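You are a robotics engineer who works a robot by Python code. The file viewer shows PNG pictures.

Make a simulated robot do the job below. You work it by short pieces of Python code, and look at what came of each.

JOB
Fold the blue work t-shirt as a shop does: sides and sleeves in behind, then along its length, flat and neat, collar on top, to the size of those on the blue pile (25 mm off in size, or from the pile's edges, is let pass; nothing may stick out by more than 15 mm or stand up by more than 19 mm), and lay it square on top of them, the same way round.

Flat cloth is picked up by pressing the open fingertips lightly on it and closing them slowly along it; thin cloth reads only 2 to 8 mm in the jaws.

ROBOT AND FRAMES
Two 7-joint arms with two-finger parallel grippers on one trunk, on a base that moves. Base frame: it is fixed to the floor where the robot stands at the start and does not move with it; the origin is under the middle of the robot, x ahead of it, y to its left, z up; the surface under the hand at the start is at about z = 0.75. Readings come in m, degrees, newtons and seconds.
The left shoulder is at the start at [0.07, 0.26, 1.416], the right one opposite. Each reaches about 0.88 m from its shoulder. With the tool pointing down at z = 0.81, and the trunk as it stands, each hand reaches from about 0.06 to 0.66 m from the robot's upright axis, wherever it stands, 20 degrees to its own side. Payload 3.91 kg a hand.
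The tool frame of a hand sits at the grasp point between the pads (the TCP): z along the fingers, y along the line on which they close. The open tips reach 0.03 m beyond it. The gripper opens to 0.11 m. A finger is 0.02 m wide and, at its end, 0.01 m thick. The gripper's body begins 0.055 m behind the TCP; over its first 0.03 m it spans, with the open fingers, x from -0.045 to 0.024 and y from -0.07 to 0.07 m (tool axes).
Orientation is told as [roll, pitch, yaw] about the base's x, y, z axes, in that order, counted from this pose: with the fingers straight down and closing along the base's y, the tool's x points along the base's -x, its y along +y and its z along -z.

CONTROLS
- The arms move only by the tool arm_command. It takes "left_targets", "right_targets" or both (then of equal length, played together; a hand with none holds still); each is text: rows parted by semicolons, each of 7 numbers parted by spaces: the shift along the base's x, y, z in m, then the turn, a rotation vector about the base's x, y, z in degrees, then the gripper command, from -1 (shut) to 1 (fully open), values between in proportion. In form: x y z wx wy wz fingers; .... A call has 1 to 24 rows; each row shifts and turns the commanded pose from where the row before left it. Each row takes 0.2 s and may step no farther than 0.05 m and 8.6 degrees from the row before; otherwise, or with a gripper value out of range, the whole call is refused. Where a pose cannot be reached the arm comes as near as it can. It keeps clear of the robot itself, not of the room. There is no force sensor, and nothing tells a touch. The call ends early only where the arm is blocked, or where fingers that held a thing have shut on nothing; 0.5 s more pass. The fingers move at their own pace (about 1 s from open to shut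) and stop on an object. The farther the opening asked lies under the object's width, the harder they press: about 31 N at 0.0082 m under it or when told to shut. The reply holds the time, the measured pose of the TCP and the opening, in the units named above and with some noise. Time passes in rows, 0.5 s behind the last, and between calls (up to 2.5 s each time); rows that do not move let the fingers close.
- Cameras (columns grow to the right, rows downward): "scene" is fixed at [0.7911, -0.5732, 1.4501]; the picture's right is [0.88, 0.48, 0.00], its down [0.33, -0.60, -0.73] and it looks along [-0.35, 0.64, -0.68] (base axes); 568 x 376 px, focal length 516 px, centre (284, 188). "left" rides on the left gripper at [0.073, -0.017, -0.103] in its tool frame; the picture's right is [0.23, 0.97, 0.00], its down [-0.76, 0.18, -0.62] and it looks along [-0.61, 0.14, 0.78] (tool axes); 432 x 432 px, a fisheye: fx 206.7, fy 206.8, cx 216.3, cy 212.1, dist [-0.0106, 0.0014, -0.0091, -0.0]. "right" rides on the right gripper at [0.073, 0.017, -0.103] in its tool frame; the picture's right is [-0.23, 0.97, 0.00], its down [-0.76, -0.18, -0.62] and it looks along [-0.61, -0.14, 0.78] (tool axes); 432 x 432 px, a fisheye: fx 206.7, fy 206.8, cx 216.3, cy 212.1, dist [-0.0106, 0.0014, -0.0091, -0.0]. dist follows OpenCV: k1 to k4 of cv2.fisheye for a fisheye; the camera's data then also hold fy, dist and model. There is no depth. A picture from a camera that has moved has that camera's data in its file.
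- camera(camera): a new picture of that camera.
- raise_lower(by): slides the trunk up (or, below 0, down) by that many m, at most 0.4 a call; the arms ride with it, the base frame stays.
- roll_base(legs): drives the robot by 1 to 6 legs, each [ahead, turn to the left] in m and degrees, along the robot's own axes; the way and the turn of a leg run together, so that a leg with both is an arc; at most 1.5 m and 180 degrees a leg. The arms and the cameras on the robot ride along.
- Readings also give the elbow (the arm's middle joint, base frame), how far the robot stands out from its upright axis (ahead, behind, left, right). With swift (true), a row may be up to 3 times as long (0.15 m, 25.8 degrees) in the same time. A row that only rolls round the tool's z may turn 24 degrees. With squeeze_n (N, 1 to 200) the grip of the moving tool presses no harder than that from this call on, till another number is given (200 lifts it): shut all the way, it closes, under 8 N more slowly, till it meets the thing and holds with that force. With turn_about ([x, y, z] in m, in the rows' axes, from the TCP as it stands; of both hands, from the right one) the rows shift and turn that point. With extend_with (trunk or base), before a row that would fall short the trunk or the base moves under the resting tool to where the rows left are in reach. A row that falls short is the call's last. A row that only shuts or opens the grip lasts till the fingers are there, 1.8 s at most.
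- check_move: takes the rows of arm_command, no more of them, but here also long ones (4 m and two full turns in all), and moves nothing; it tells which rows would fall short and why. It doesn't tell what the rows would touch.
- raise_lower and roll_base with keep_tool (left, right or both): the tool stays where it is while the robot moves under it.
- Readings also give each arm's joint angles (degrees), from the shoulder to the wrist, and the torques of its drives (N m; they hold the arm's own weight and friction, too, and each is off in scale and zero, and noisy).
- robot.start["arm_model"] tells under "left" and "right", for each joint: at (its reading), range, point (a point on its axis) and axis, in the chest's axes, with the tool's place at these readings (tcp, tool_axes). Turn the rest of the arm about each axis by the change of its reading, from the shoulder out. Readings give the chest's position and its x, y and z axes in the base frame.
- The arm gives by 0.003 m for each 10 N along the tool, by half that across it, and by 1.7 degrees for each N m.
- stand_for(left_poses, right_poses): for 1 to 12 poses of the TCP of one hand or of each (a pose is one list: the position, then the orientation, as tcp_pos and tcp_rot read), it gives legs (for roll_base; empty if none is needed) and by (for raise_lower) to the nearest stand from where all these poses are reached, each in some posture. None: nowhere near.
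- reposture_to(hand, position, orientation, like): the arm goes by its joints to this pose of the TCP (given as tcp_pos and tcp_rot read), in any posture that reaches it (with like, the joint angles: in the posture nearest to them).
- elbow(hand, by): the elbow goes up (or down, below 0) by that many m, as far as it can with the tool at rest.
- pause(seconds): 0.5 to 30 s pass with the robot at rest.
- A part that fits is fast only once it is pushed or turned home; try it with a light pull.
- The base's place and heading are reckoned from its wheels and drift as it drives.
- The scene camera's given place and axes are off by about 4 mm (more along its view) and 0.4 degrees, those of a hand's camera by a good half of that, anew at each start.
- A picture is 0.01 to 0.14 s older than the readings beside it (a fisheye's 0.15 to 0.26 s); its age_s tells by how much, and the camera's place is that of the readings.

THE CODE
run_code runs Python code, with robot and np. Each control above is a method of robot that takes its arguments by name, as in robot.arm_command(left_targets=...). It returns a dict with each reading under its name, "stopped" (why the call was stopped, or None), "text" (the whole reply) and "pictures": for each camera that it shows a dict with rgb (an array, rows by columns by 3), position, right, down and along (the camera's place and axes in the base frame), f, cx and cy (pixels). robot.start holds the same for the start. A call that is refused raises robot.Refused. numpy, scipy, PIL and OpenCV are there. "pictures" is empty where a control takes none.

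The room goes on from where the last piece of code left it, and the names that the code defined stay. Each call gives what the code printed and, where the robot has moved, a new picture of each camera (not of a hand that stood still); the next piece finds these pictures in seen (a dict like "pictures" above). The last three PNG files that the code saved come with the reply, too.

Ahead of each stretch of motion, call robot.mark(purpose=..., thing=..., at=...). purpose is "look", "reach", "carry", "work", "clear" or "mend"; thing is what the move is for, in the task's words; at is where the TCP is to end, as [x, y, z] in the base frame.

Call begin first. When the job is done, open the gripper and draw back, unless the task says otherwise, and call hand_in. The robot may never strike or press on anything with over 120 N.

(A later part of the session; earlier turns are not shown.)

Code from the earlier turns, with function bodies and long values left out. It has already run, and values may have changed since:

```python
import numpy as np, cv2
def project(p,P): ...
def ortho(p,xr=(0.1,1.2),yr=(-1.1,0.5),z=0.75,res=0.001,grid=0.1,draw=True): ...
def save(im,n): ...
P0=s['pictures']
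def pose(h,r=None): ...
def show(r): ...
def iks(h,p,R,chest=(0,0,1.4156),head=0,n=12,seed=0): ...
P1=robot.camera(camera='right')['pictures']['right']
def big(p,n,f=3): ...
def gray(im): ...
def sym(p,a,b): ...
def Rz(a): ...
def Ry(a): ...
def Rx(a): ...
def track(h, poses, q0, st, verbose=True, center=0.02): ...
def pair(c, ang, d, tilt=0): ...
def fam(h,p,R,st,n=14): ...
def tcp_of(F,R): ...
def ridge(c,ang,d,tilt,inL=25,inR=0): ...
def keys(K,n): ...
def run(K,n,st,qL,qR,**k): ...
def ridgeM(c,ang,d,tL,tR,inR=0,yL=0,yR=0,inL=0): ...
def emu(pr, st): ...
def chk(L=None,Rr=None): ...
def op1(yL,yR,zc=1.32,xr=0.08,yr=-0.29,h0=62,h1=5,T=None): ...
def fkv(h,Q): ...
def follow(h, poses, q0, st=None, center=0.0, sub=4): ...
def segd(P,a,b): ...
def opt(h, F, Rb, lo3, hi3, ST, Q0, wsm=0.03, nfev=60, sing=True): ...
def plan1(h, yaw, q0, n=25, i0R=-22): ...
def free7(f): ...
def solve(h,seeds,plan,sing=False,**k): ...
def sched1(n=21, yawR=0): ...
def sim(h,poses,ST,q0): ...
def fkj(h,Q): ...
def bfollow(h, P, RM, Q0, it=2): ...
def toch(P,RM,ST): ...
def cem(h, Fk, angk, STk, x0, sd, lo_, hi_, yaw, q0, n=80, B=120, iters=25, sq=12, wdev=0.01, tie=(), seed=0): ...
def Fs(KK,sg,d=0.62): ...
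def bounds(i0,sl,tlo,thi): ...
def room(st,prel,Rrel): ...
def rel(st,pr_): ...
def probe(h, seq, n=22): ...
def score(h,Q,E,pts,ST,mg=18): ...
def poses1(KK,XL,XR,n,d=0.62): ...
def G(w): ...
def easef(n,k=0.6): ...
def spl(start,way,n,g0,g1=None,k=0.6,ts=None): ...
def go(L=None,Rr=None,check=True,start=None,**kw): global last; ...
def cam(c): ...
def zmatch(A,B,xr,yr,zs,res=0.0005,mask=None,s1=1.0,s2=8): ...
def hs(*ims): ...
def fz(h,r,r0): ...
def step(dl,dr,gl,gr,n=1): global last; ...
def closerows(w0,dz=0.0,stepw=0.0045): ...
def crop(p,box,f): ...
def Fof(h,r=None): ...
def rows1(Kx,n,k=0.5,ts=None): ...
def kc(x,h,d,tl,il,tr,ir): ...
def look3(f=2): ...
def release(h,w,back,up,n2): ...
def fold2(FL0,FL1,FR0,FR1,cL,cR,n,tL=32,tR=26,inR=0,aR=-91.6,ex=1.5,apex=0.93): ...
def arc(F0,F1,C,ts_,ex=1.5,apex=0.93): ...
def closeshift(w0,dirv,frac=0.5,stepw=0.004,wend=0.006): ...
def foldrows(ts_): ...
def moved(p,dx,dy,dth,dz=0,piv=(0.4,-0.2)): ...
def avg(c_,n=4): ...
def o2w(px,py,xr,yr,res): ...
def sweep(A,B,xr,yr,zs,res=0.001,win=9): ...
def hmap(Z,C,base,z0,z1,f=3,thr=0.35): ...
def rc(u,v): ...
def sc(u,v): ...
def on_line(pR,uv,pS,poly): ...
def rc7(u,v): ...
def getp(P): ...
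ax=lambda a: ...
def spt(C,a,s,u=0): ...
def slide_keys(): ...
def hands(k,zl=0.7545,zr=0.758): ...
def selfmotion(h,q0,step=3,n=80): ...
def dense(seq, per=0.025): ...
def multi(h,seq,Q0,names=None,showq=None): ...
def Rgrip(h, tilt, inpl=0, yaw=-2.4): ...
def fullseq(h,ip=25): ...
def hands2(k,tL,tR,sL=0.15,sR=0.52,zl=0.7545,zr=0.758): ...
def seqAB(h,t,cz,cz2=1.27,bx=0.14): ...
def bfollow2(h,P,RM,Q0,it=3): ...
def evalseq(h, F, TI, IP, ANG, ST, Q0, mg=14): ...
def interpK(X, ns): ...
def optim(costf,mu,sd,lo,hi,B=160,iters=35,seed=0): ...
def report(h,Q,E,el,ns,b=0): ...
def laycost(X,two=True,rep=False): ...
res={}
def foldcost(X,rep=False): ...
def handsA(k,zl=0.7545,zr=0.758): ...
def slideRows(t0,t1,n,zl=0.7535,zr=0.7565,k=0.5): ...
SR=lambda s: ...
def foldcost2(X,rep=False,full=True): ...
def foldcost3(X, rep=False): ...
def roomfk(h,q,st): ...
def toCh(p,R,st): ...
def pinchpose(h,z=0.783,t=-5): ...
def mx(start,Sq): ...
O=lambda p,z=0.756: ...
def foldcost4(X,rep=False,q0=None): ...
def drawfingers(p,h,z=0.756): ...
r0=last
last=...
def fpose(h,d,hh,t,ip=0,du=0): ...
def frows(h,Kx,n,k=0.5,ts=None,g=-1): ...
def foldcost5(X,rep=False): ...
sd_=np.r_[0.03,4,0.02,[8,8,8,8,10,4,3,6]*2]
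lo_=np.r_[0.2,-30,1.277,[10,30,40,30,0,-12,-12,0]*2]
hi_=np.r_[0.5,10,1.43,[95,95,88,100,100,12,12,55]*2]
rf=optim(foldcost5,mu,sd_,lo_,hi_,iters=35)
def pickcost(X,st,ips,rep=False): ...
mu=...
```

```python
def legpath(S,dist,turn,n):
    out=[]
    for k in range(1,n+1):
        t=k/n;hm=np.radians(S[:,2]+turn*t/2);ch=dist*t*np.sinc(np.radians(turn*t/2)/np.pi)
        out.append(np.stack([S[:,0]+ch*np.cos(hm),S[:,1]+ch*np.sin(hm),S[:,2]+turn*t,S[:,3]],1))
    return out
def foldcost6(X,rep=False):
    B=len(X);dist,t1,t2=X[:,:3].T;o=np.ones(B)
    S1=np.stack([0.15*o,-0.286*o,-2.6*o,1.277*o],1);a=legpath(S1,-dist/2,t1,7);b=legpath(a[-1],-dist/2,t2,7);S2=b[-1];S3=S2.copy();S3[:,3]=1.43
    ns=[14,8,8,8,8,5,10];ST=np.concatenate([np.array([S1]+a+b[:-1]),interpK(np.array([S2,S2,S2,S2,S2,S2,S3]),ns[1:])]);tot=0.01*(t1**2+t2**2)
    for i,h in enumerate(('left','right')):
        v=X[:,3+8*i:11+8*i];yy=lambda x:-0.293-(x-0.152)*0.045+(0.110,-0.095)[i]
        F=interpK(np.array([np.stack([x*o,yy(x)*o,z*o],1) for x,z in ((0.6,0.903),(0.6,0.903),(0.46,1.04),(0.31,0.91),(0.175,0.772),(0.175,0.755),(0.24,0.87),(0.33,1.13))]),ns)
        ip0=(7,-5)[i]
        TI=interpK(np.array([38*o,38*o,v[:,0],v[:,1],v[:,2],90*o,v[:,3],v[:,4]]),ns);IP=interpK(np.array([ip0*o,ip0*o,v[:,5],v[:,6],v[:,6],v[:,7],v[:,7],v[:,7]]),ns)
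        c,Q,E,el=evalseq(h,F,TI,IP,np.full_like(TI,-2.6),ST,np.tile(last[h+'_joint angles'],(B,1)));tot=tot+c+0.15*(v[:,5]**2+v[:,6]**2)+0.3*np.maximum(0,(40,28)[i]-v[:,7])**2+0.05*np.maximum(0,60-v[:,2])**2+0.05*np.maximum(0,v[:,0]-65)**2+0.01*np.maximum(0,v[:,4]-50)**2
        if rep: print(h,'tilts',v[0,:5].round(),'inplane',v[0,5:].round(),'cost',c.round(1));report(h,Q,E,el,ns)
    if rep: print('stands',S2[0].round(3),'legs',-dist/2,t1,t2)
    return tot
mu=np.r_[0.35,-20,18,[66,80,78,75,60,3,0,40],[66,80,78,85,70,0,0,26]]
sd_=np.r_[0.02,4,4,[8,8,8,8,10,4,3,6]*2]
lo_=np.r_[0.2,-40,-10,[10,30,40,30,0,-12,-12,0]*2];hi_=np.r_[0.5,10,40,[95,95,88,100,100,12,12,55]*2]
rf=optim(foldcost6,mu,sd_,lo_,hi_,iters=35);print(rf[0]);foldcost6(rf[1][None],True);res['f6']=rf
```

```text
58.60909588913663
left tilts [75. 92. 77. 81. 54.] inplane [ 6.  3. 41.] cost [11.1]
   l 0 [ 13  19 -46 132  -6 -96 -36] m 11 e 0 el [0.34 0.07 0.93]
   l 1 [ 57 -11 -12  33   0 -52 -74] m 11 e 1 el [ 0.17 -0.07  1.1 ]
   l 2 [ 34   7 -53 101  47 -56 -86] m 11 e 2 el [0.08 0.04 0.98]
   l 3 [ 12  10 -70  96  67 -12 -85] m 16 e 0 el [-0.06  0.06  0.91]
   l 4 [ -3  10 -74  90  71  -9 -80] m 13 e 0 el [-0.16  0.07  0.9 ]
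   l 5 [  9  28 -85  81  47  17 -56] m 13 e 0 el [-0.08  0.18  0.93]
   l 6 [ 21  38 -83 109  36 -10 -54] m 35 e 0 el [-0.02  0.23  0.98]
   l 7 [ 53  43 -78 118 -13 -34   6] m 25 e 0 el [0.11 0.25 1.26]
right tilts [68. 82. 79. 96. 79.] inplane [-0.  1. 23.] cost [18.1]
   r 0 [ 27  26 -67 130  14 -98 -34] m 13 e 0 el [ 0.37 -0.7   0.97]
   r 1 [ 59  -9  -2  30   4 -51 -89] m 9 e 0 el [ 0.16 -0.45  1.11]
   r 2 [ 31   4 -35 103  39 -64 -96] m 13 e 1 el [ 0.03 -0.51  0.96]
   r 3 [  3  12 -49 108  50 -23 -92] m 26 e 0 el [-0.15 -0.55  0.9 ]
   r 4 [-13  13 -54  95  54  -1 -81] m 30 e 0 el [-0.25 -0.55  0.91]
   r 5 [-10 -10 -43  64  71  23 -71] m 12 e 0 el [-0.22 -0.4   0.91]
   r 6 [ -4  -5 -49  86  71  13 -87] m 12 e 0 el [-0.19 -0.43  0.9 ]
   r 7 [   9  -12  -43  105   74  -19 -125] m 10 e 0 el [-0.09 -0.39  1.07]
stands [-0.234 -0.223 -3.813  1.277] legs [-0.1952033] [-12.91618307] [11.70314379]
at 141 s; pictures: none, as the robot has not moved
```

```python
pics={k:v for k,v in list(globals().items()) if isinstance(v,dict) and 'rgb' in v}
for k in ('left','right','scene'): pics['P0'+k]=P0[k]
T=np.array([[-0.5,-0.2,0],[-0.5,-0.2,0.5],[-0.45,-0.4,0],[-0.45,0,0],[-0.5,-0.2,1.0]])
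for k,p in pics.items():
    u,v=project(p,T);h_,w_=p['rgb'].shape[:2]
    vis=(u>0)&(u<w_)&(v>0)&(v<(h_ if w_>500 else 235))
    if w_<500: vis&=np.hypot(u-216,v-212)<225
    if vis.any(): print(k,vis.astype(int),np.round(p['position'],2),u.round(),v.round())
```

```text
S1 [0 0 0 1 0] [ 0.79 -0.57  1.45] [  -9.  -83.  -55.   49. -208.] [318. 209. 376. 280.  27.]
c [0 0 0 1 0] [ 0.79 -0.57  1.45] [  -9.  -83.  -55.   49. -208.] [318. 209. 376. 280.  27.]
S3 [0 0 0 1 0] [ 0.79 -0.57  1.45] [  -9.  -83.  -55.   49. -208.] [318. 209. 376. 280.  27.]
PL5 [1 0 1 1 0] [0.36 0.23 1.01] [   15.   -27.    28.    15. -1000.] [  159.   217.   187.   126. -1000.]
PR5 [1 0 1 1 0] [ 0.39 -0.47  1.  ] [  404. -1000.   398.   397. -1000.] [  114. -1000.    80.   146. -1000.]
S5 [0 0 0 1 0] [ 0.79 -0.57  1.45] [  -9.  -83.  -55.   49. -208.] [318. 209. 376. 280.  27.]
PL6 [1 0 1 1 0] [0.6  0.22 0.92] [   30.   -21.    40.    32. -1000.] [  145.   190.   173.   115. -1000.]
PR6 [0 0 0 1 0] [ 0.71 -0.42  0.92] [  416. -1000.   410.   411. -1000.] [  106. -1000.    75.   135. -1000.]
PL7 [1 0 1 1 0] [0.39 0.14 0.97] [   15. -1000.    26.    17. -1000.] [  144. -1000.   174.   109. -1000.]
PR7 [0 0 0 1 0] [ 0.35 -0.45  0.96] [  417. -1000.   411.   407. -1000.] [  107. -1000.    71.   138. -1000.]
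S7 [0 0 0 1 0] [ 0.79 -0.57  1.45] [  -9.  -83.  -55.   49. -208.] [318. 209. 376. 280.  27.]
Sx [0 0 0 1 0] [ 0.78 -0.62  1.45] [ -11.  -86.  -55.   46. -213.] [319. 211. 378. 280.  28.]
PR8 [1 0 0 1 0] [ 0.35 -0.43  0.93] [  400. -1000.   392.   391. -1000.] [   96. -1000.    60.   128. -1000.]
S8 [0 0 0 1 0] [ 0.79 -0.57  1.45] [  -9.  -83.  -55.   49. -208.] [318. 209. 376. 280.  27.]
PR9 [1 0 1 1 0] [ 0.37 -0.41  0.92] [  381.   448.   372.   374. -1000.] [   89.   130.    54.   122. -1000.]
S9 [0 0 0 1 0] [ 0.79 -0.57  1.45] [  -9.  -83.  -55.   49. -208.] [318. 209. 376. 280.  27.]
PR10 [1 0 0 1 0] [ 0.37 -0.46  0.94] [  415. -1000.   409.   405. -1000.] [  108. -1000.    72.   139. -1000.]
S10 [0 0 0 1 0] [ 0.79 -0.57  1.45] [  -9.  -83.  -55.   49. -208.] [318. 209. 376. 280.  27.]
PR11 [1 0 0 1 0] [ 0.38 -0.5   0.95] [  406. -1000.   401.   397. -1000.] [  108. -1000.    73.   139. -1000.]
S11 [0 0 0 1 0] [ 0.79 -0.57  1.45] [  -9.  -83.  -55.   49. -208.] [318. 209. 376. 280.  27.]
PL11 [1 0 1 1 0] [0.39 0.14 0.97] [   15. -1000.    27.    17. -1000.] [  144. -1000.   174.   109. -1000.]
S [0 0 0 1 0] [ 0.79 -0.57  1.45] [  -9.  -83.  -55.   49. -208.] [318. 209. 376. 280.  27.]
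S2 [0 0 0 1 0] [ 0.79 -0.57  1.45] [  -9.  -83.  -55.   49. -208.] [318. 209. 376. 280.  27.]
Sa [0 0 0 1 0] [ 0.79 -0.57  1.45] [  -9.  -83.  -55.   49. -208.] [318. 209. 376. 280.  27.]
PLc [1 0 1 0 0] [ 0.79 -0.14  0.9 ] [   25. -1000.    30.    31. -1000.] [   94. -1000.   122.    65. -1000.]
PRc [1 0 0 1 0] [ 0.77 -0.49  0.9 ] [  408. -1000.   403.   403. -1000.] [  110. -1000.    81.   138. -1000.]
PLd [0 0 1 0 0] [ 0.79 -0.14  0.89] [   23. -1000.    28.    29. -1000.] [   95. -1000.   122.    65. -1000.]
PRd [1 0 0 1 0] [ 0.77 -0.49  0.89] [  410. -1000.   405.   404. -1000.] [  110. -1000.    81.   138. -1000.]
PLe [1 0 1 0 0] [ 0.76 -0.14  0.89] [   25. -1000.    30.    31. -1000.] [   94. -1000.   122.    65. -1000.]
PRe [1 0 0 1 0] [ 0.75 -0.49  0.89] [  407. -1000.   402.   402. -1000.] [  110. -1000.    80.   138. -1000.]
P0scene [0 0 0 1 0] [ 0.79 -0.57  1.45] [  -9.  -83.  -55.   49. -208.] [318. 209. 376. 280.  27.]
at 141 s; pictures: none, as the robot has not moved
```

```python
def view(p,dirv,fov=80,n=600,gain=1.5):
    d=np.array(dirv,float);d/=np.linalg.norm(d);r=np.cross(d,[0,0,1]);r/=np.linalg.norm(r);dn=np.cross(d,r)
    f=n/2/np.tan(np.radians(fov/2));U,V=np.meshgrid(np.arange(n)-n/2,np.arange(n)-n/2)
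    P=np.asarray(p['position'])+d+U[...,None]/f*r+V[...,None]/f*dn;u,v=project(p,P)
    im=cv2.remap(p['rgb'],u.astype(np.float32),v.astype(np.float32),cv2.INTER_CUBIC)
    im=(255*(im/255.)**(1/gain)).astype(np.uint8)
    q=dict(position=p['position'],right=r,down=dn,along=d,f=f,cx=n/2,cy=n/2);return im,q
ims=[]
for k in ('PL5','PR5','PL7','PR9','PL3','PR3'):
    im,q=view(pics[k],[-1,0,-0.8],90,500)
    th=np.linspace(0,2*np.pi,40);C=np.c_[-0.225+0.28*np.cos(th),-0.21+0.28*np.sin(th),0*th];u,v=project(q,C)
    cv2.polylines(im,[np.c_[u,v].astype(np.int32)],True,(255,0,0),1);ims.append(im)
save(np.vstack([hs(*ims[:3]),hs(*ims[3:])]),'b.png')
```

```text
at 141 s; pictures: b.png
```

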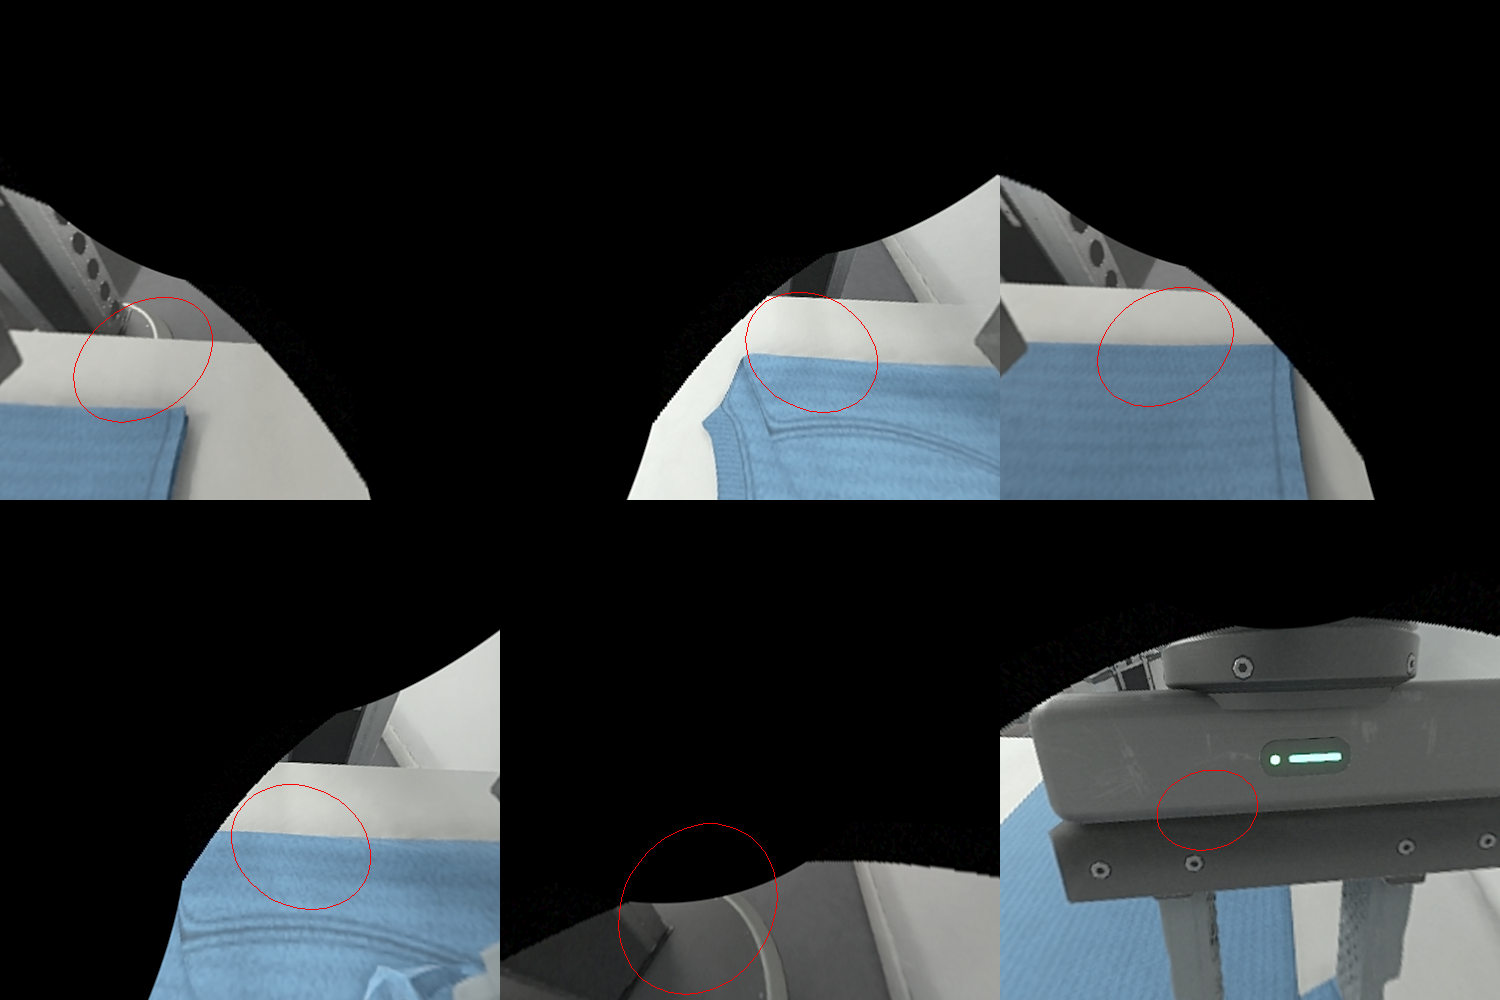

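```python
Sbefore=avg('scene',6);PLbef,PRbef=avg('left'),avg('right');rb=last
last=robot.roll_base(legs=[[-0.187,-17],[-0.187,17]],keep_tool='both');show(last);print(last['text'][:300])
S=avg('scene',6);PL,PR=avg('left'),avg('right')
save(hs(crop(Sbefore,(0,150,380,376),2),crop(S,(0,150,380,376),2)),'c.png')
print(Fof('left'),Fof('right'),Fof('left',rb),Fof('right',rb))
```

```text
stopped None
  clock 145.6
  left_tcp_pos [0.5858, -0.1972, 0.9271]
  left_tcp_rot [38.1, -5.4, -96.9]
  left_opening 0.0079
  left_elbow [0.265, 0.002, 0.919]
  left_joint angles [12.1, 11.4, -19.1, 118.9, 5.8, -90.9, -63.3]
  right_tcp_pos [0.5781, -0.4091, 0.9275]
  right_tcp_rot [-38.0, -3.9, 90.5]
  right_opening 0.0063
  right_elbow [0.195, -0.518, 0.951]
  right_joint angles [25.2, -7.4, -35.6, 94.9, 12.1, -82.6, -79.3]
  chest position [0.0064, -0.2624, 1.2773]
  robot x, y, heading [0.0068, -0.2669, -15.8]
  stands out [0.62, 0.28, 0.39, 0.32]
clock: 145.6
left_tcp_pos: [0.5858, -0.1972, 0.9271]
left_tcp_rot: [38.1, -5.4, -96.9]
left_opening: 0.0079
left_joint angles: [12.1, 11.4, -19.1, 118.9, 5.8, -90.9, -63.3]
left_joint torques: [8.85, 2.22, 2.19, 8.11, 0.57, 0.8, -0.02]
left_elbow: [0.265, 0.002, 0.919]
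right_tcp_pos: [0.5781, -0.409
[ 0.6039101  -0.20162948  0.90359672] [ 0.59655511 -0.40733098  0.90391442] [ 0.60373981 -0.20304399  0.90358541] [ 0.59559942 -0.4082651   0.90334662]
at 146 s; pictures: scene, c.png
```

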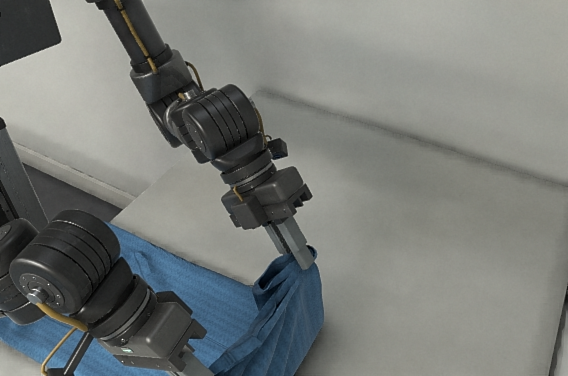

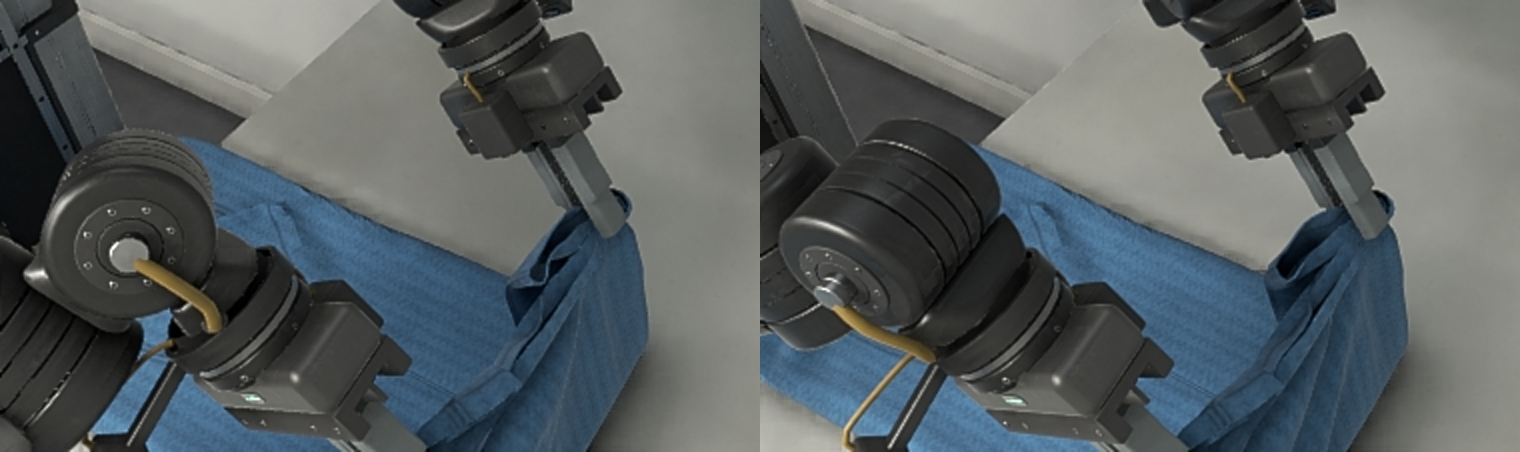

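```python
print(last['text'])
```

```text
clock: 145.6
left_tcp_pos: [0.5858, -0.1972, 0.9271]
left_tcp_rot: [38.1, -5.4, -96.9]
left_opening: 0.0079
left_joint angles: [12.1, 11.4, -19.1, 118.9, 5.8, -90.9, -63.3]
left_joint torques: [8.85, 2.22, 2.19, 8.11, 0.57, 0.8, -0.02]
left_elbow: [0.265, 0.002, 0.919]
right_tcp_pos: [0.5781, -0.4091, 0.9275]
right_tcp_rot: [-38.0, -3.9, 90.5]
right_opening: 0.0063
right_joint angles: [25.2, -7.4, -35.6, 94.9, 12.1, -82.6, -79.3]
right_joint torques: [22.47, -8.05, -0.36, 7.63, 0.24, 1.04, 0.23]
right_elbow: [0.195, -0.518, 0.951]
trunk travel left (down, up): [-0.787, 0.153]
robot x, y, heading: [0.0068, -0.2669, -15.8]
stands out: [0.62, 0.28, 0.39, 0.32]
chest position: [0.0064, -0.2624, 1.2773]
chest axes: [[0.9621, -0.2727, -0.0002], [0.2727, 0.9621, -0.0002], [0.0002, 0.0002, 1.0]]
cut short: leg 1
at 146 s; pictures: none, as the robot has not moved
```

```python
last=robot.roll_base(legs=[[-0.05,-3.0],[-0.18,15]],keep_tool='both');show(last);print(last['text'][-200:])
S=avg('scene',6);PL,PR=avg('left'),avg('right')
save(hs(crop(Sbefore,(0,150,380,376),2),crop(S,(0,150,380,376),2)),'c.png')
print(Fof('left'),Fof('right'),Fof('left',rb),Fof('right',rb))
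```

```text
stopped None
  clock 147.6
  left_tcp_pos [0.5863, -0.1977, 0.927]
  left_tcp_rot [37.8, -5.4, -97.0]
  left_opening 0.0079
  left_elbow [0.257, -0.01, 0.92]
  left_joint angles [13.3, 9.7, -15.9, 116.1, 5.8, -90.2, -66.1]
  right_tcp_pos [0.5785, -0.4095, 0.9276]
  right_tcp_rot [-37.8, -4.0, 90.2]
  right_opening 0.0063
  right_elbow [0.186, -0.502, 0.961]
  right_joint angles [27.2, -10.3, -32.7, 89.4, 9.9, -80.4, -80.5]
  chest position [-0.0127, -0.2569, 1.2773]
  robot x, y, heading [-0.0167, -0.2567, -16.8]
  stands out [0.64, 0.28, 0.38, 0.33]
2567, -16.8]
stands out: [0.64, 0.28, 0.38, 0.33]
chest position: [-0.0127, -0.2569, 1.2773]
chest axes: [[0.9561, -0.2931, -0.0003], [0.2931, 0.9561, -0.0002], [0.0003, 0.0001, 1.0]]
cut short: leg 1
[ 0.60427829 -0.20215501  0.90340055] [ 0.59688133 -0.40778227  0.90395309] [ 0.60373981 -0.20304399  0.90358541] [ 0.59559942 -0.4082651   0.90334662]
at 148 s; pictures: scene, c.png
```

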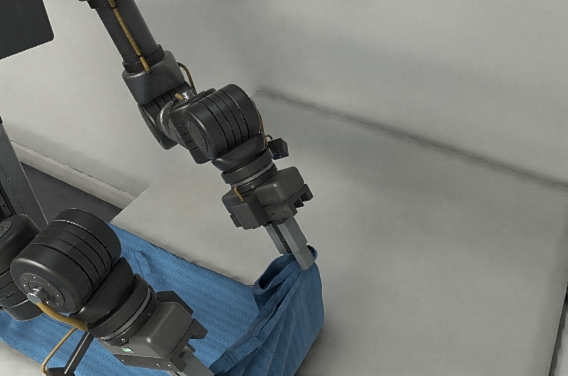

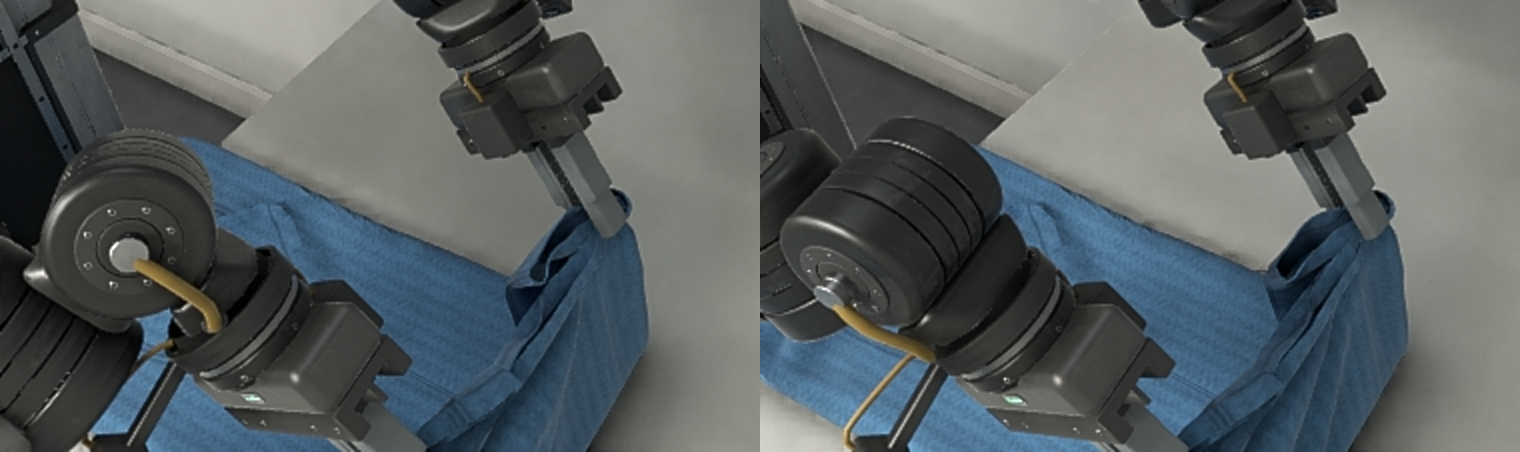

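```python
for nm,r_ in (('pre-pinch',r0),('lifted',rb),('now',last)):
    for h in ('left','right'): print(nm,h,r_[h+'_joint angles'],r_[h+'_joint torques'])
stN=[-0.0127,-0.2569,-17.05,1.2773]
for nm,st in (('back .03',[-0.041,-0.248,-17,1.2773]),('back .08',[-0.089,-0.234,-17,1.2773]),('turn +6',[-0.0127,-0.2569,-11,1.2773]),('back&turn',[-0.10,-0.237,-9,1.2773]),('final',[-0.2,-0.225,-2,1.2773])):
    out=chk([emu(pose('left'),st)],[emu(pose('right'),st)]);print(nm,out['text'][:600])
```

```text
pre-pinch left [47.0, -10.2, -8.6, 36.6, -12.4, -88.9, -64.3] [16.89, -2.9, 0.27, 8.75, 0.46, 0.18, -0.07]
pre-pinch right [46.5, -11.6, -9.3, 37.5, 1.7, -89.2, -77.1] [32.23, -4.35, -2.46, 7.96, 0.3, -0.03, 0.28]
lifted left [13.3, 19.2, -45.6, 131.9, -6.0, -96.6, -36.0] [7.04, 0.88, 2.86, 7.71, 0.8, 0.55, -0.09]
lifted right [27.9, 26.6, -67.8, 131.2, 12.9, -98.4, -32.4] [16.66, 0.25, 3.58, 6.48, 0.65, 0.53, 0.25]
now left [13.3, 9.7, -15.9, 116.1, 5.8, -90.2, -66.1] [9.3, 2.29, 2.11, 8.69, 0.54, 0.7, -0.08]
now right [27.2, -10.3, -32.7, 89.4, 9.9, -80.4, -80.5] [23.67, -7.91, -1.3, 8.33, 0.35, 1.03, 0.3]
back .03 every row is in reach
back .08 every row is in reach
turn +6 every row is in reach
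back&turn every row is in reach
final every row is in reach
at 148 s; pictures: scene
```

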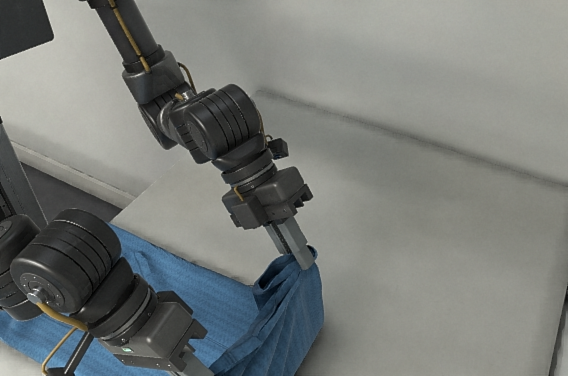

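```python
pics['P1']=P1;pics['PLnow']=PL;pics['PRnow']=PR
T=np.array([[-0.35,-0.45,0],[-0.3,-0.3,0],[-0.35,-0.4,0.5],[-0.3,-0.25,0.9]])
for k,p in pics.items():
    if p['rgb'].shape[1]>500: continue
    u,v=project(p,T);vis=(u>0)&(v>0)&(np.hypot(u-216,v-212)<225)
    if vis.any(): print(k,vis.astype(int),np.round(p['position'],2),u.round(),v.round())
ims=[]
for k in ('P1','PR3','PR4','PL3','PL4','PL5'):
    p=pics[k];im=(255*(cv2.resize(p['rgb'],None,fx=1.3,fy=1.3)/255.)**(1/1.6)).astype(np.uint8)
    th=np.linspace(0,2*np.pi,60)
    for cx,cy,col in ((-0.017,-0.257,(0,255,0)),(-0.21,-0.22,(255,0,0))):
        u,v=project(p,np.c_[cx+0.28*np.cos(th),cy+0.28*np.sin(th),0*th])
        for a,b in zip(u,v):
            if a>-500: cv2.circle(im,(int(a*1.3),int(b*1.3)),1,col,-1)
    ims.append(im)
save(np.vstack([hs(*ims[:3]),hs(*ims[3:])]),'b.png')
```

```text
PR3 [1 1 1 0] [0.69 0.03 1.12] [315. 296. 329. 318.] [303. 301. 357. 420.]
PR4 [1 1 1 0] [ 0.88 -0.06  0.93] [  326.   306.   339. -1000.] [  331.   333.   390. -1000.]
PL5 [1 1 1 0] [0.36 0.23 1.01] [   42.    42.     6. -1000.] [  193.   171.   251. -1000.]
PR5 [1 1 0 0] [ 0.39 -0.47  1.  ] [  384.   379. -1000. -1000.] [   69.    95. -1000. -1000.]
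PL6 [1 1 1 0] [0.6  0.22 0.92] [   52.    53.     3. -1000.] [  181.   161.   226. -1000.]
PR6 [0 1 0 0] [ 0.71 -0.42  0.92] [  400.   398. -1000. -1000.] [   65.    88. -1000. -1000.]
PL7 [1 1 0 0] [0.39 0.14 0.97] [   40.    41.    -4. -1000.] [  180.   157.   236. -1000.]
PR7 [0 1 0 0] [ 0.35 -0.45  0.96] [  397.   392. -1000. -1000.] [   58.    84. -1000. -1000.]
PR8 [0 1 0 0] [ 0.35 -0.43  0.93] [  377.   372. -1000. -1000.] [   47.    74. -1000. -1000.]
PR9 [1 1 0 0] [ 0.37 -0.41  0.92] [  357.   353. -1000. -1000.] [   43.    69. -1000. -1000.]
PR10 [0 1 0 0] [ 0.37 -0.46  0.94] [  396.   390. -1000. -1000.] [   60.    85. -1000. -1000.]
PR11 [0 1 0 0] [ 0.38 -0.5   0.95] [  387.   382. -1000. -1000.] [   61.    87. -1000. -1000.]
PL11 [1 1 0 0] [0.39 0.14 0.97] [   40.    41.    -4. -1000.] [  180.   157.   236. -1000.]
PLc [1 1 0 0] [ 0.79 -0.14  0.9 ] [   39.    42.   -20. -1000.] [  128.   105.   158. -1000.]
PRc [0 1 0 0] [ 0.77 -0.49  0.9 ] [  394.   392. -1000. -1000.] [   72.    94. -1000. -1000.]
PLd [1 1 0 0] [ 0.79 -0.14  0.89] [   37.    40.   -22. -1000.] [  129.   106.   160. -1000.]
PRd [0 1 0 0] [ 0.77 -0.49  0.89] [  396.   393. -1000. -1000.] [   72.    95. -1000. -1000.]
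PLe [1 1 0 0] [ 0.76 -0.14  0.89] [   39.    42.   -20. -1000.] [  129.   106.   160. -1000.]
PRe [0 1 0 0] [ 0.75 -0.49  0.89] [  392.   390. -1000. -1000.] [   71.    94. -1000. -1000.]
at 148 s; pictures: b.png
```

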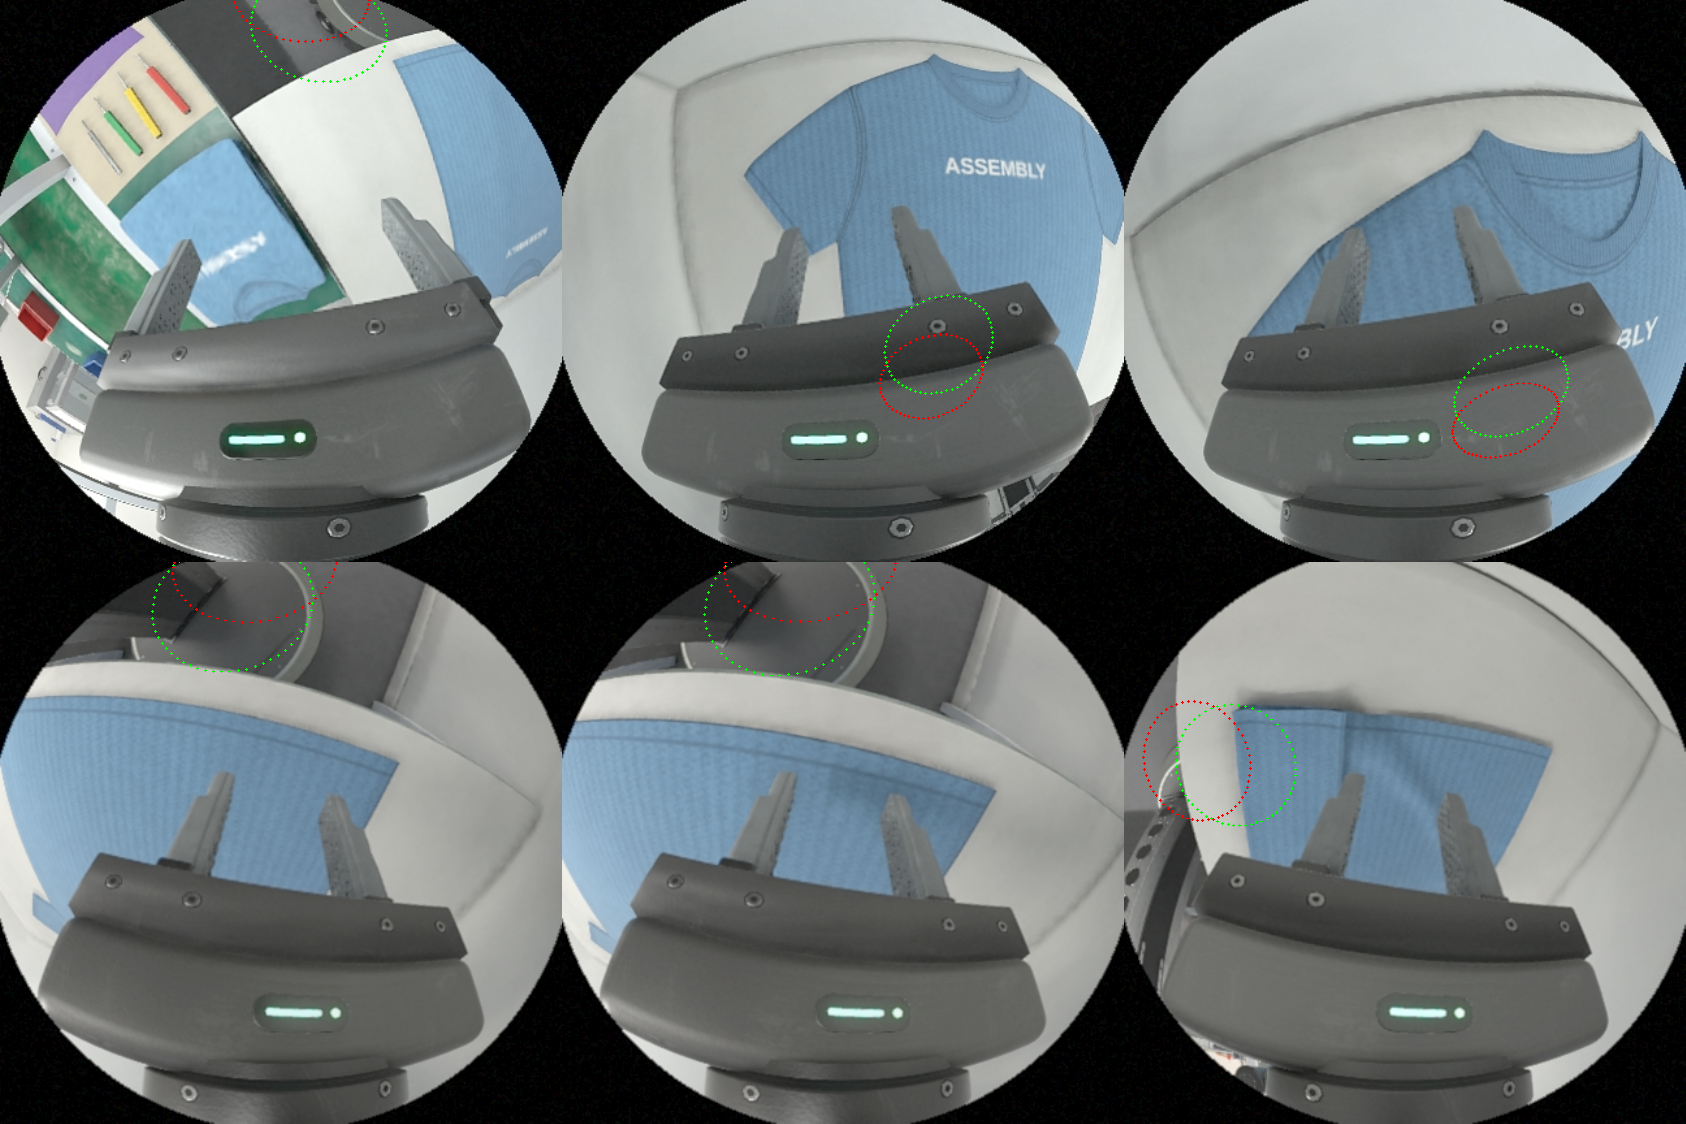

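```python
stN=[-0.0127,-0.2569,-17.05,1.2773]
KL=[[0.165,0.15,38,7],[0.215,0.197,58,9]];KR=[[0.165,0.15,38,-5],[0.215,0.197,58,-5]]
L=frows('left',KL,6);Rr=frows('right',KR,6)
stB=[-0.205,-0.222,-3,1.2773]
for h,Sq in (('left',L),('right',Rr)):
    o=sim(h,[x[:2] for x in Sq[2::3]]+[Sq[-1][:2]]*2,[stN,stN,[-0.11,-0.233,-10,1.2773],stB],last[h+'_joint angles'])
r=go(L,Rr)
```

```text
l [ 0.56 -0.2   0.95] -17 [ 19  32 -42 125   5 -85 -34] err 0 margin 19 el [0.31 0.11 0.97] rel [ 0.2   0.45 -0.3 ]
l [ 0.53 -0.19  0.97] -17 [ 58  45 -90 131 -30 -90  38] err 0 margin 13 el [0.44 0.13 1.12] rel [ 0.32  0.5  -0.15]
l [ 0.53 -0.19  0.97] -10 [ 72  32 -98 108 -26 -70  36] err 0 margin 36 el [0.35 0.13 1.17] rel [ 0.39  0.44 -0.11]
l [ 0.53 -0.19  0.97] -3 [  76   17 -100   79  -20  -49   28] err 0 margin 40 el [0.24 0.1  1.18] rel [ 0.43  0.34 -0.1 ]
r [ 0.55 -0.41  0.95] -17 [ 25  -2 -44 101  16 -75 -76] err 0 margin 21 el [ 0.16 -0.55  0.94] rel [ 0.25 -0.23 -0.33]
r [ 0.52 -0.41  0.97] -17 [ 30   9 -63 109  35 -70 -73] err 0 margin 32 el [ 0.16 -0.61  0.96] rel [ 0.27 -0.29 -0.32]
r [ 0.52 -0.41  0.97] -10 [ 28   6 -38  98  10 -64 -67] err 0 margin 29 el [ 0.11 -0.56  0.95] rel [ 0.27 -0.28 -0.32]
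r [ 0.52 -0.41  0.97] -3 [ 34   6 -25  84   1 -57 -65] err 0 margin 29 el [ 0.08 -0.52  0.98] rel [ 0.3  -0.29 -0.3 ]
stopped None
  clock 149.6
  left_tcp_pos [0.5285, -0.1942, 0.966]
  left_tcp_rot [58.3, -4.7, -100.3]
  left_opening 0.0079
  left_elbow [0.439, 0.132, 1.125]
  left_joint angles [58.6, 44.7, -90.2, 131.5, -30.8, -89.9, 38.4]
  right_tcp_pos [0.5198, -0.4072, 0.9669]
  right_tcp_rot [-58.2, -2.6, 91.6]
  right_opening 0.0059
  right_elbow [0.162, -0.615, 0.957]
  right_joint angles [30.3, 8.9, -64.1, 109.2, 35.7, -70.6, -73.6]
  chest position [-0.0129, -0.257, 1.2765]
  robot x, y, heading [-0.0168, -0.2567, -16.8]
  stands out [0.59, 0.28, 0.57, 0.36]
   left off by mm [-0.1  0.7 -0.2] deg 0.1
   right off by mm [-0.4 -0.1  0.6] deg 0.1
at 150 s; pictures: scene, right, left
```

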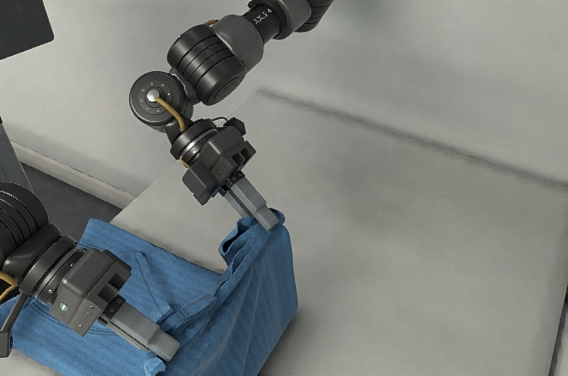

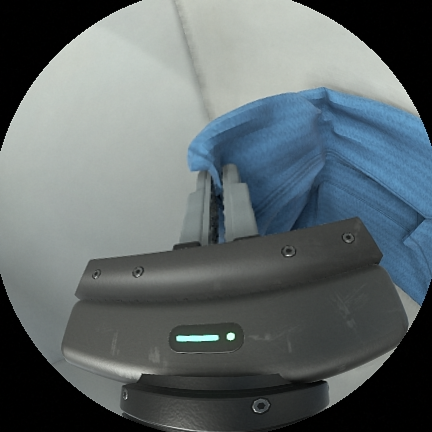

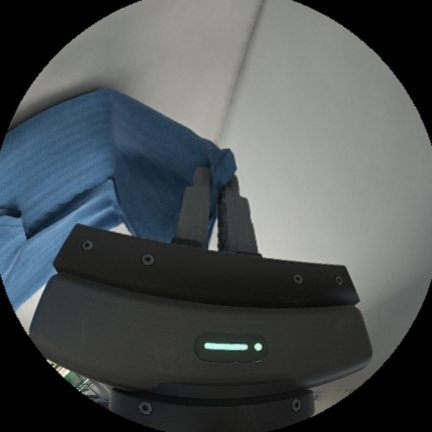

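```python
rb=last;Sbefore=avg('scene',4)
last=robot.roll_base(legs=[[-0.21,13]],keep_tool='both');show(last);print(last['text'][-120:])
S=avg('scene',6);PL,PR=avg('left'),avg('right')
save(hs(crop(Sbefore,(0,150,380,376),2),crop(S,(0,150,380,376),2)),'c.png')
print(Fof('left'),Fof('right'),Fof('left',rb),Fof('right',rb))
```

```text
stopped None
  clock 155.2
  left_tcp_pos [0.5267, -0.1923, 0.9665]
  left_tcp_rot [58.1, -4.8, -100.2]
  left_opening 0.0079
  left_elbow [0.23, 0.091, 1.186]
  left_joint angles [76.7, 16.5, -100.9, 76.1, -20.2, -46.4, 28.5]
  right_tcp_pos [0.5183, -0.4045, 0.9668]
  right_tcp_rot [-58.2, -2.7, 92.0]
  right_opening 0.0059
  right_elbow [0.074, -0.517, 0.987]
  right_joint angles [35.8, 4.7, -25.0, 79.5, -0.9, -54.7, -65.2]
  chest position [-0.2212, -0.2182, 1.2775]
  robot x, y, heading [-0.2193, -0.2156, -3.6]
  stands out [0.78, 0.28, 0.41, 0.35]
position: [-0.2212, -0.2182, 1.2775]
chest axes: [[0.9978, -0.0659, -0.0001], [0.0659, 0.9978, 0.0], [0.0001, 0.0, 1.0]]
[ 0.55153171 -0.19811579  0.95070245] [ 0.54375526 -0.40286594  0.95100888] [ 0.55338205 -0.20003468  0.95028886] [ 0.54526682 -0.40577124  0.9511076 ]
at 156 s; pictures: scene, c.png
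```

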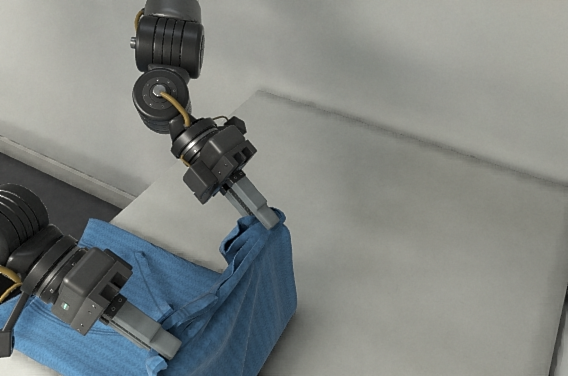

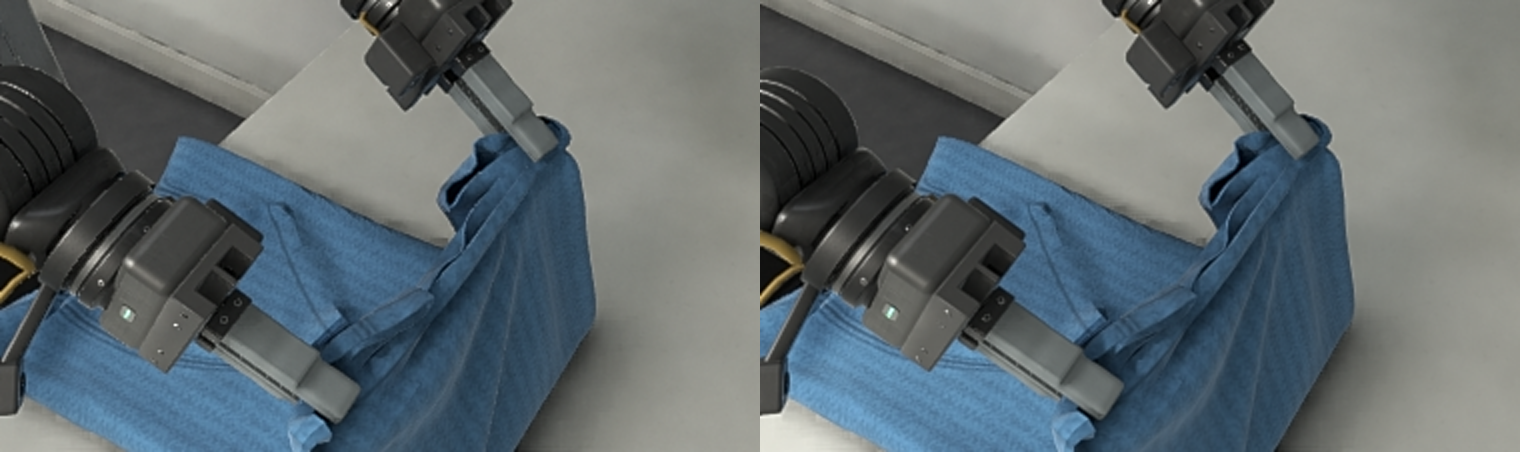

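```python
stB=[-0.2212,-0.2182,-3.78,1.2775]
def restcost(h,Q0,v,rep=False):
    B=len(Q0);o=np.ones(B);i=0 if h=='left' else 1;S2=np.tile(stB,(B,1));S3=S2.copy();S3[:,3]=1.43
    ns=[7,8,8,8,5,10];ST=interpK(np.array([S2]*6+[S3]),ns);yy=lambda x:-0.292-(x-0.152)*0.045+(0.110,-0.095)[i]
    F=interpK(np.array([np.stack([x*o,yy(x)*o,z*o],1) for x,z in ((0.55,0.951),(0.46,1.04),(0.31,0.91),(0.175,0.772),(0.175,0.755),(0.24,0.87),(0.33,1.13))]),ns)
    TI=interpK(np.array([58*o,v[0]*o,v[1]*o,v[2]*o,90*o,v[3]*o,v[4]*o]),ns);IP=interpK(np.array([(9,-5)[i]*o,v[5]*o,v[6]*o,v[6]*o,v[7]*o,v[7]*o,v[7]*o]),ns)
    c,Q,E,el=evalseq(h,F,TI,IP,np.full_like(TI,-2.6),ST,Q0)
    if rep: report(h,Q,E,el,ns)
    return c
vv={'left':[72,80,75,80,55,4,0,40],'right':[68,78,75,95,80,0,0,25]}
for h in vv:
    sm=selfmotion(h,last[h+'_joint angles'],3,90)[::3];c=restcost(h,sm,vv[h])
    for q,cc in zip(sm,c):
        if cc<400: print(h,q.round().astype(int),roomfk(h,q,stB)[2][3].round(3),round(cc))
```

```text
left [ 38   1 -32  77   5 -55 -62] [0.117 0.012 0.994] 321
left [ 36  -2 -28  77   7 -55 -69] [ 0.109 -0.004  0.989] 120
left [ 35  -5 -24  77   9 -54 -76] [ 0.101 -0.021  0.986] 25
left [ 34  -8 -20  77  12 -53 -83] [ 0.094 -0.039  0.984] 6
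left [ 33 -11 -16  77  14 -53 -90] [ 0.087 -0.057  0.984] 6
left [ 33 -14 -11  76  15 -52 -97] [ 0.082 -0.076  0.986] 15
left [  32  -17   -7   76   17  -51 -104] [ 0.076 -0.094  0.99 ] 41
left [  32  -21   -2   76   18  -50 -110] [ 0.072 -0.112  0.996] 127
right [ 35   2 -21  79   1 -55 -72] [ 0.069 -0.498  0.982] 319
right [ 34  -1 -17  79   3 -55 -79] [ 0.065 -0.479  0.979] 114
right [ 33  -5 -12  79   6 -54 -86] [ 0.062 -0.46   0.977] 25
right [ 32  -8  -8  79   8 -54 -93] [ 0.06  -0.44   0.978] 74
right [  32  -11   -4   79    9  -53 -100] [ 0.059 -0.42   0.98 ] 210
at 156 s; pictures: none, as the robot has not moved
```

```python
last=robot.elbow(hand='left',by=-0.23);show(last);print(last['text'][-150:])
last=robot.elbow(hand='right',by=-0.03);show(last);print(last['text'][-150:])
for h in vv: print(h,restcost(h,np.array([last[h+'_joint angles']]),vv[h],True))
```

```text
stopped None
  clock 157.8
  left_tcp_pos [0.5268, -0.1932, 0.9666]
  left_tcp_rot [58.0, -4.9, -100.2]
  left_opening 0.0079
  left_elbow [0.111, -0.002, 0.99]
  left_joint angles [36.6, -1.1, -29.0, 76.8, 6.6, -54.7, -68.1]
  right_tcp_pos [0.5182, -0.4052, 0.9667]
  right_tcp_rot [-58.2, -2.7, 92.0]
  right_opening 0.0059
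  right_elbow [0.074, -0.517, 0.987]
  right_joint angles [35.8, 4.7, -25.0, 79.5, -0.9, -54.7, -65.2]
  chest position [-0.2213, -0.2189, 1.2775]
  robot x, y, heading [-0.2193, -0.2156, -3.6]
  stands out [0.78, 0.28, 0.32, 0.35]
0.78, 0.28, 0.32, 0.35]
chest position: [-0.2213, -0.2189, 1.2775]
chest axes: [[0.9978, -0.0661, 0.0], [0.0661, 0.9978, 0.0006], [0.0, -0.0006, 1.0]]
stopped None
  clock 158.6
  left_tcp_pos [0.5266, -0.1919, 0.966]
  left_tcp_rot [58.1, -4.9, -100.2]
  left_opening 0.0079
  left_elbow [0.111, -0.001, 0.989]
  left_joint angles [36.6, -0.9, -29.3, 77.0, 6.8, -54.7, -67.9]
  right_tcp_pos [0.5185, -0.4043, 0.9668]
  right_tcp_rot [-58.2, -2.7, 92.1]
  right_opening 0.0059
  right_elbow [0.069, -0.497, 0.981]
  right_joint angles [34.5, 1.4, -20.3, 79.6, 1.3, -54.8, -72.7]
  chest position [-0.2209, -0.2176, 1.2769]
  robot x, y, heading [-0.2193, -0.2156, -3.6]
  stands out [0.78, 0.28, 0.33, 0.32]
.28, 0.33, 0.32]
chest position: [-0.2209, -0.2176, 1.2769]
chest axes: [[0.9978, -0.0661, -0.0003], [0.0661, 0.9978, -0.0006], [0.0003, 0.0006, 1.0]]
   l 0 [ 36  -1 -30  77   7 -55 -68] m 22 e 0 el [ 0.11 -0.    0.99]
   l 1 [ 39   8 -62 102  60 -63 -89] m 22 e 0 el [0.12 0.05 0.99]
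   l 2 [ 19   8 -81 102  84 -31 -95] m 0 e 0 el [-0.    0.05  0.92]
   l 3 [  4   8 -89  87  86 -18 -78] m -2 e 0 el [-0.11  0.06  0.9 ]
   l 4 [  16   26 -104   79   64   10  -50] m -2 e 0 el [-0.03  0.17  0.94]
   l 5 [  32   37 -103  110   51  -15  -52] m 20 e 0 el [0.04 0.23 1.  ]
   l 6 [  66   43 -100  121    2  -38    8] m 22 e 0 el [0.15 0.25 1.31]
left [153.26014091]
   r 0 [ 35   1 -20  78   2 -54 -73] m 24 e 0 el [ 0.07 -0.5   0.99]
   r 1 [ 35  13 -47 106  42 -67 -84] m 24 e 0 el [ 0.06 -0.56  0.98]
   r 2 [ 13  20 -67 112  67 -33 -90] m 17 e 0 el [-0.08 -0.59  0.92]
   r 3 [ -3  21 -74  98  71 -13 -77] m 13 e 0 el [-0.19 -0.59  0.91]
   r 4 [ -4  -6 -62  56  89   8 -61] m -5 e 0 el [-0.17 -0.41  0.9 ]
   r 5 [  4   0 -67  83  91   1 -82] m -6 e 0 el [-0.13 -0.45  0.9 ]
   r 6 [  17   -5  -58  104   91  -22 -121] m -7 e 0 el [-0.04 -0.43  1.08]
right [296.64099688]
at 159 s; pictures: scene
```

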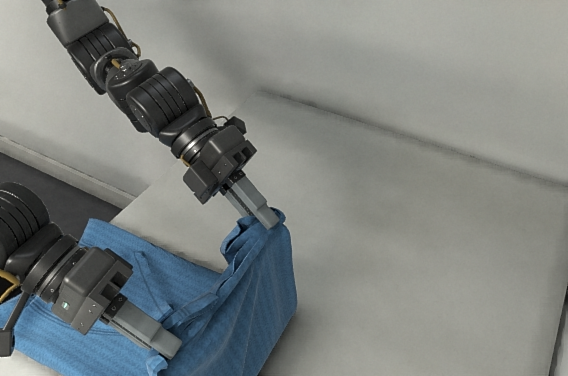

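```python
S=avg('scene',8);PL,PR=avg('left'),avg('right')
def fingerbox(h,r=None):
    P,R=pose(h,r);w=(r or last)[h+'_opening'];segs=[]
    for sy in (1,-1):
        c=[[P+R.apply([sx*0.01,sy*(w/2+t),zz]) for sx,t in ((1,0),(-1,0),(-1,0.01),(1,0.01))] for zz in (-0.03,-0.005)]
        for i in range(4): segs+=[(c[0][i],c[0][(i+1)%4]),(c[0][i],c[1][i])]
    return segs
def overlay(p,segs,box,f,col=(0,255,0),im=None):
    im=crop(p,box,f) if im is None else im
    for a,b in segs:
        u,v=project(p,np.array([a,b]));pt=np.c_[(u+0.5-box[0])*f,(v+0.5-box[1])*f].round().astype(int);cv2.line(im,tuple(map(int,pt[0])),tuple(map(int,pt[1])),col,1)
    return im
Sr=SR(S)
save(hs(overlay(Sr,fingerbox('left'),(235,180,305,250),10),overlay(Sr,fingerbox('right'),(130,306,200,376),10)),'c.png')
box=((0.1,0.65),(-0.5,-0.1))
save(hs(ortho(Sr,*box,0.757,0.0007,grid=0.05),ortho(PL,*box,0.757,0.0007,grid=0.05),ortho(PR,*box,0.757,0.0007,grid=0.05)),'o.png')
```

```text
at 159 s; pictures: c.png, o.png
```

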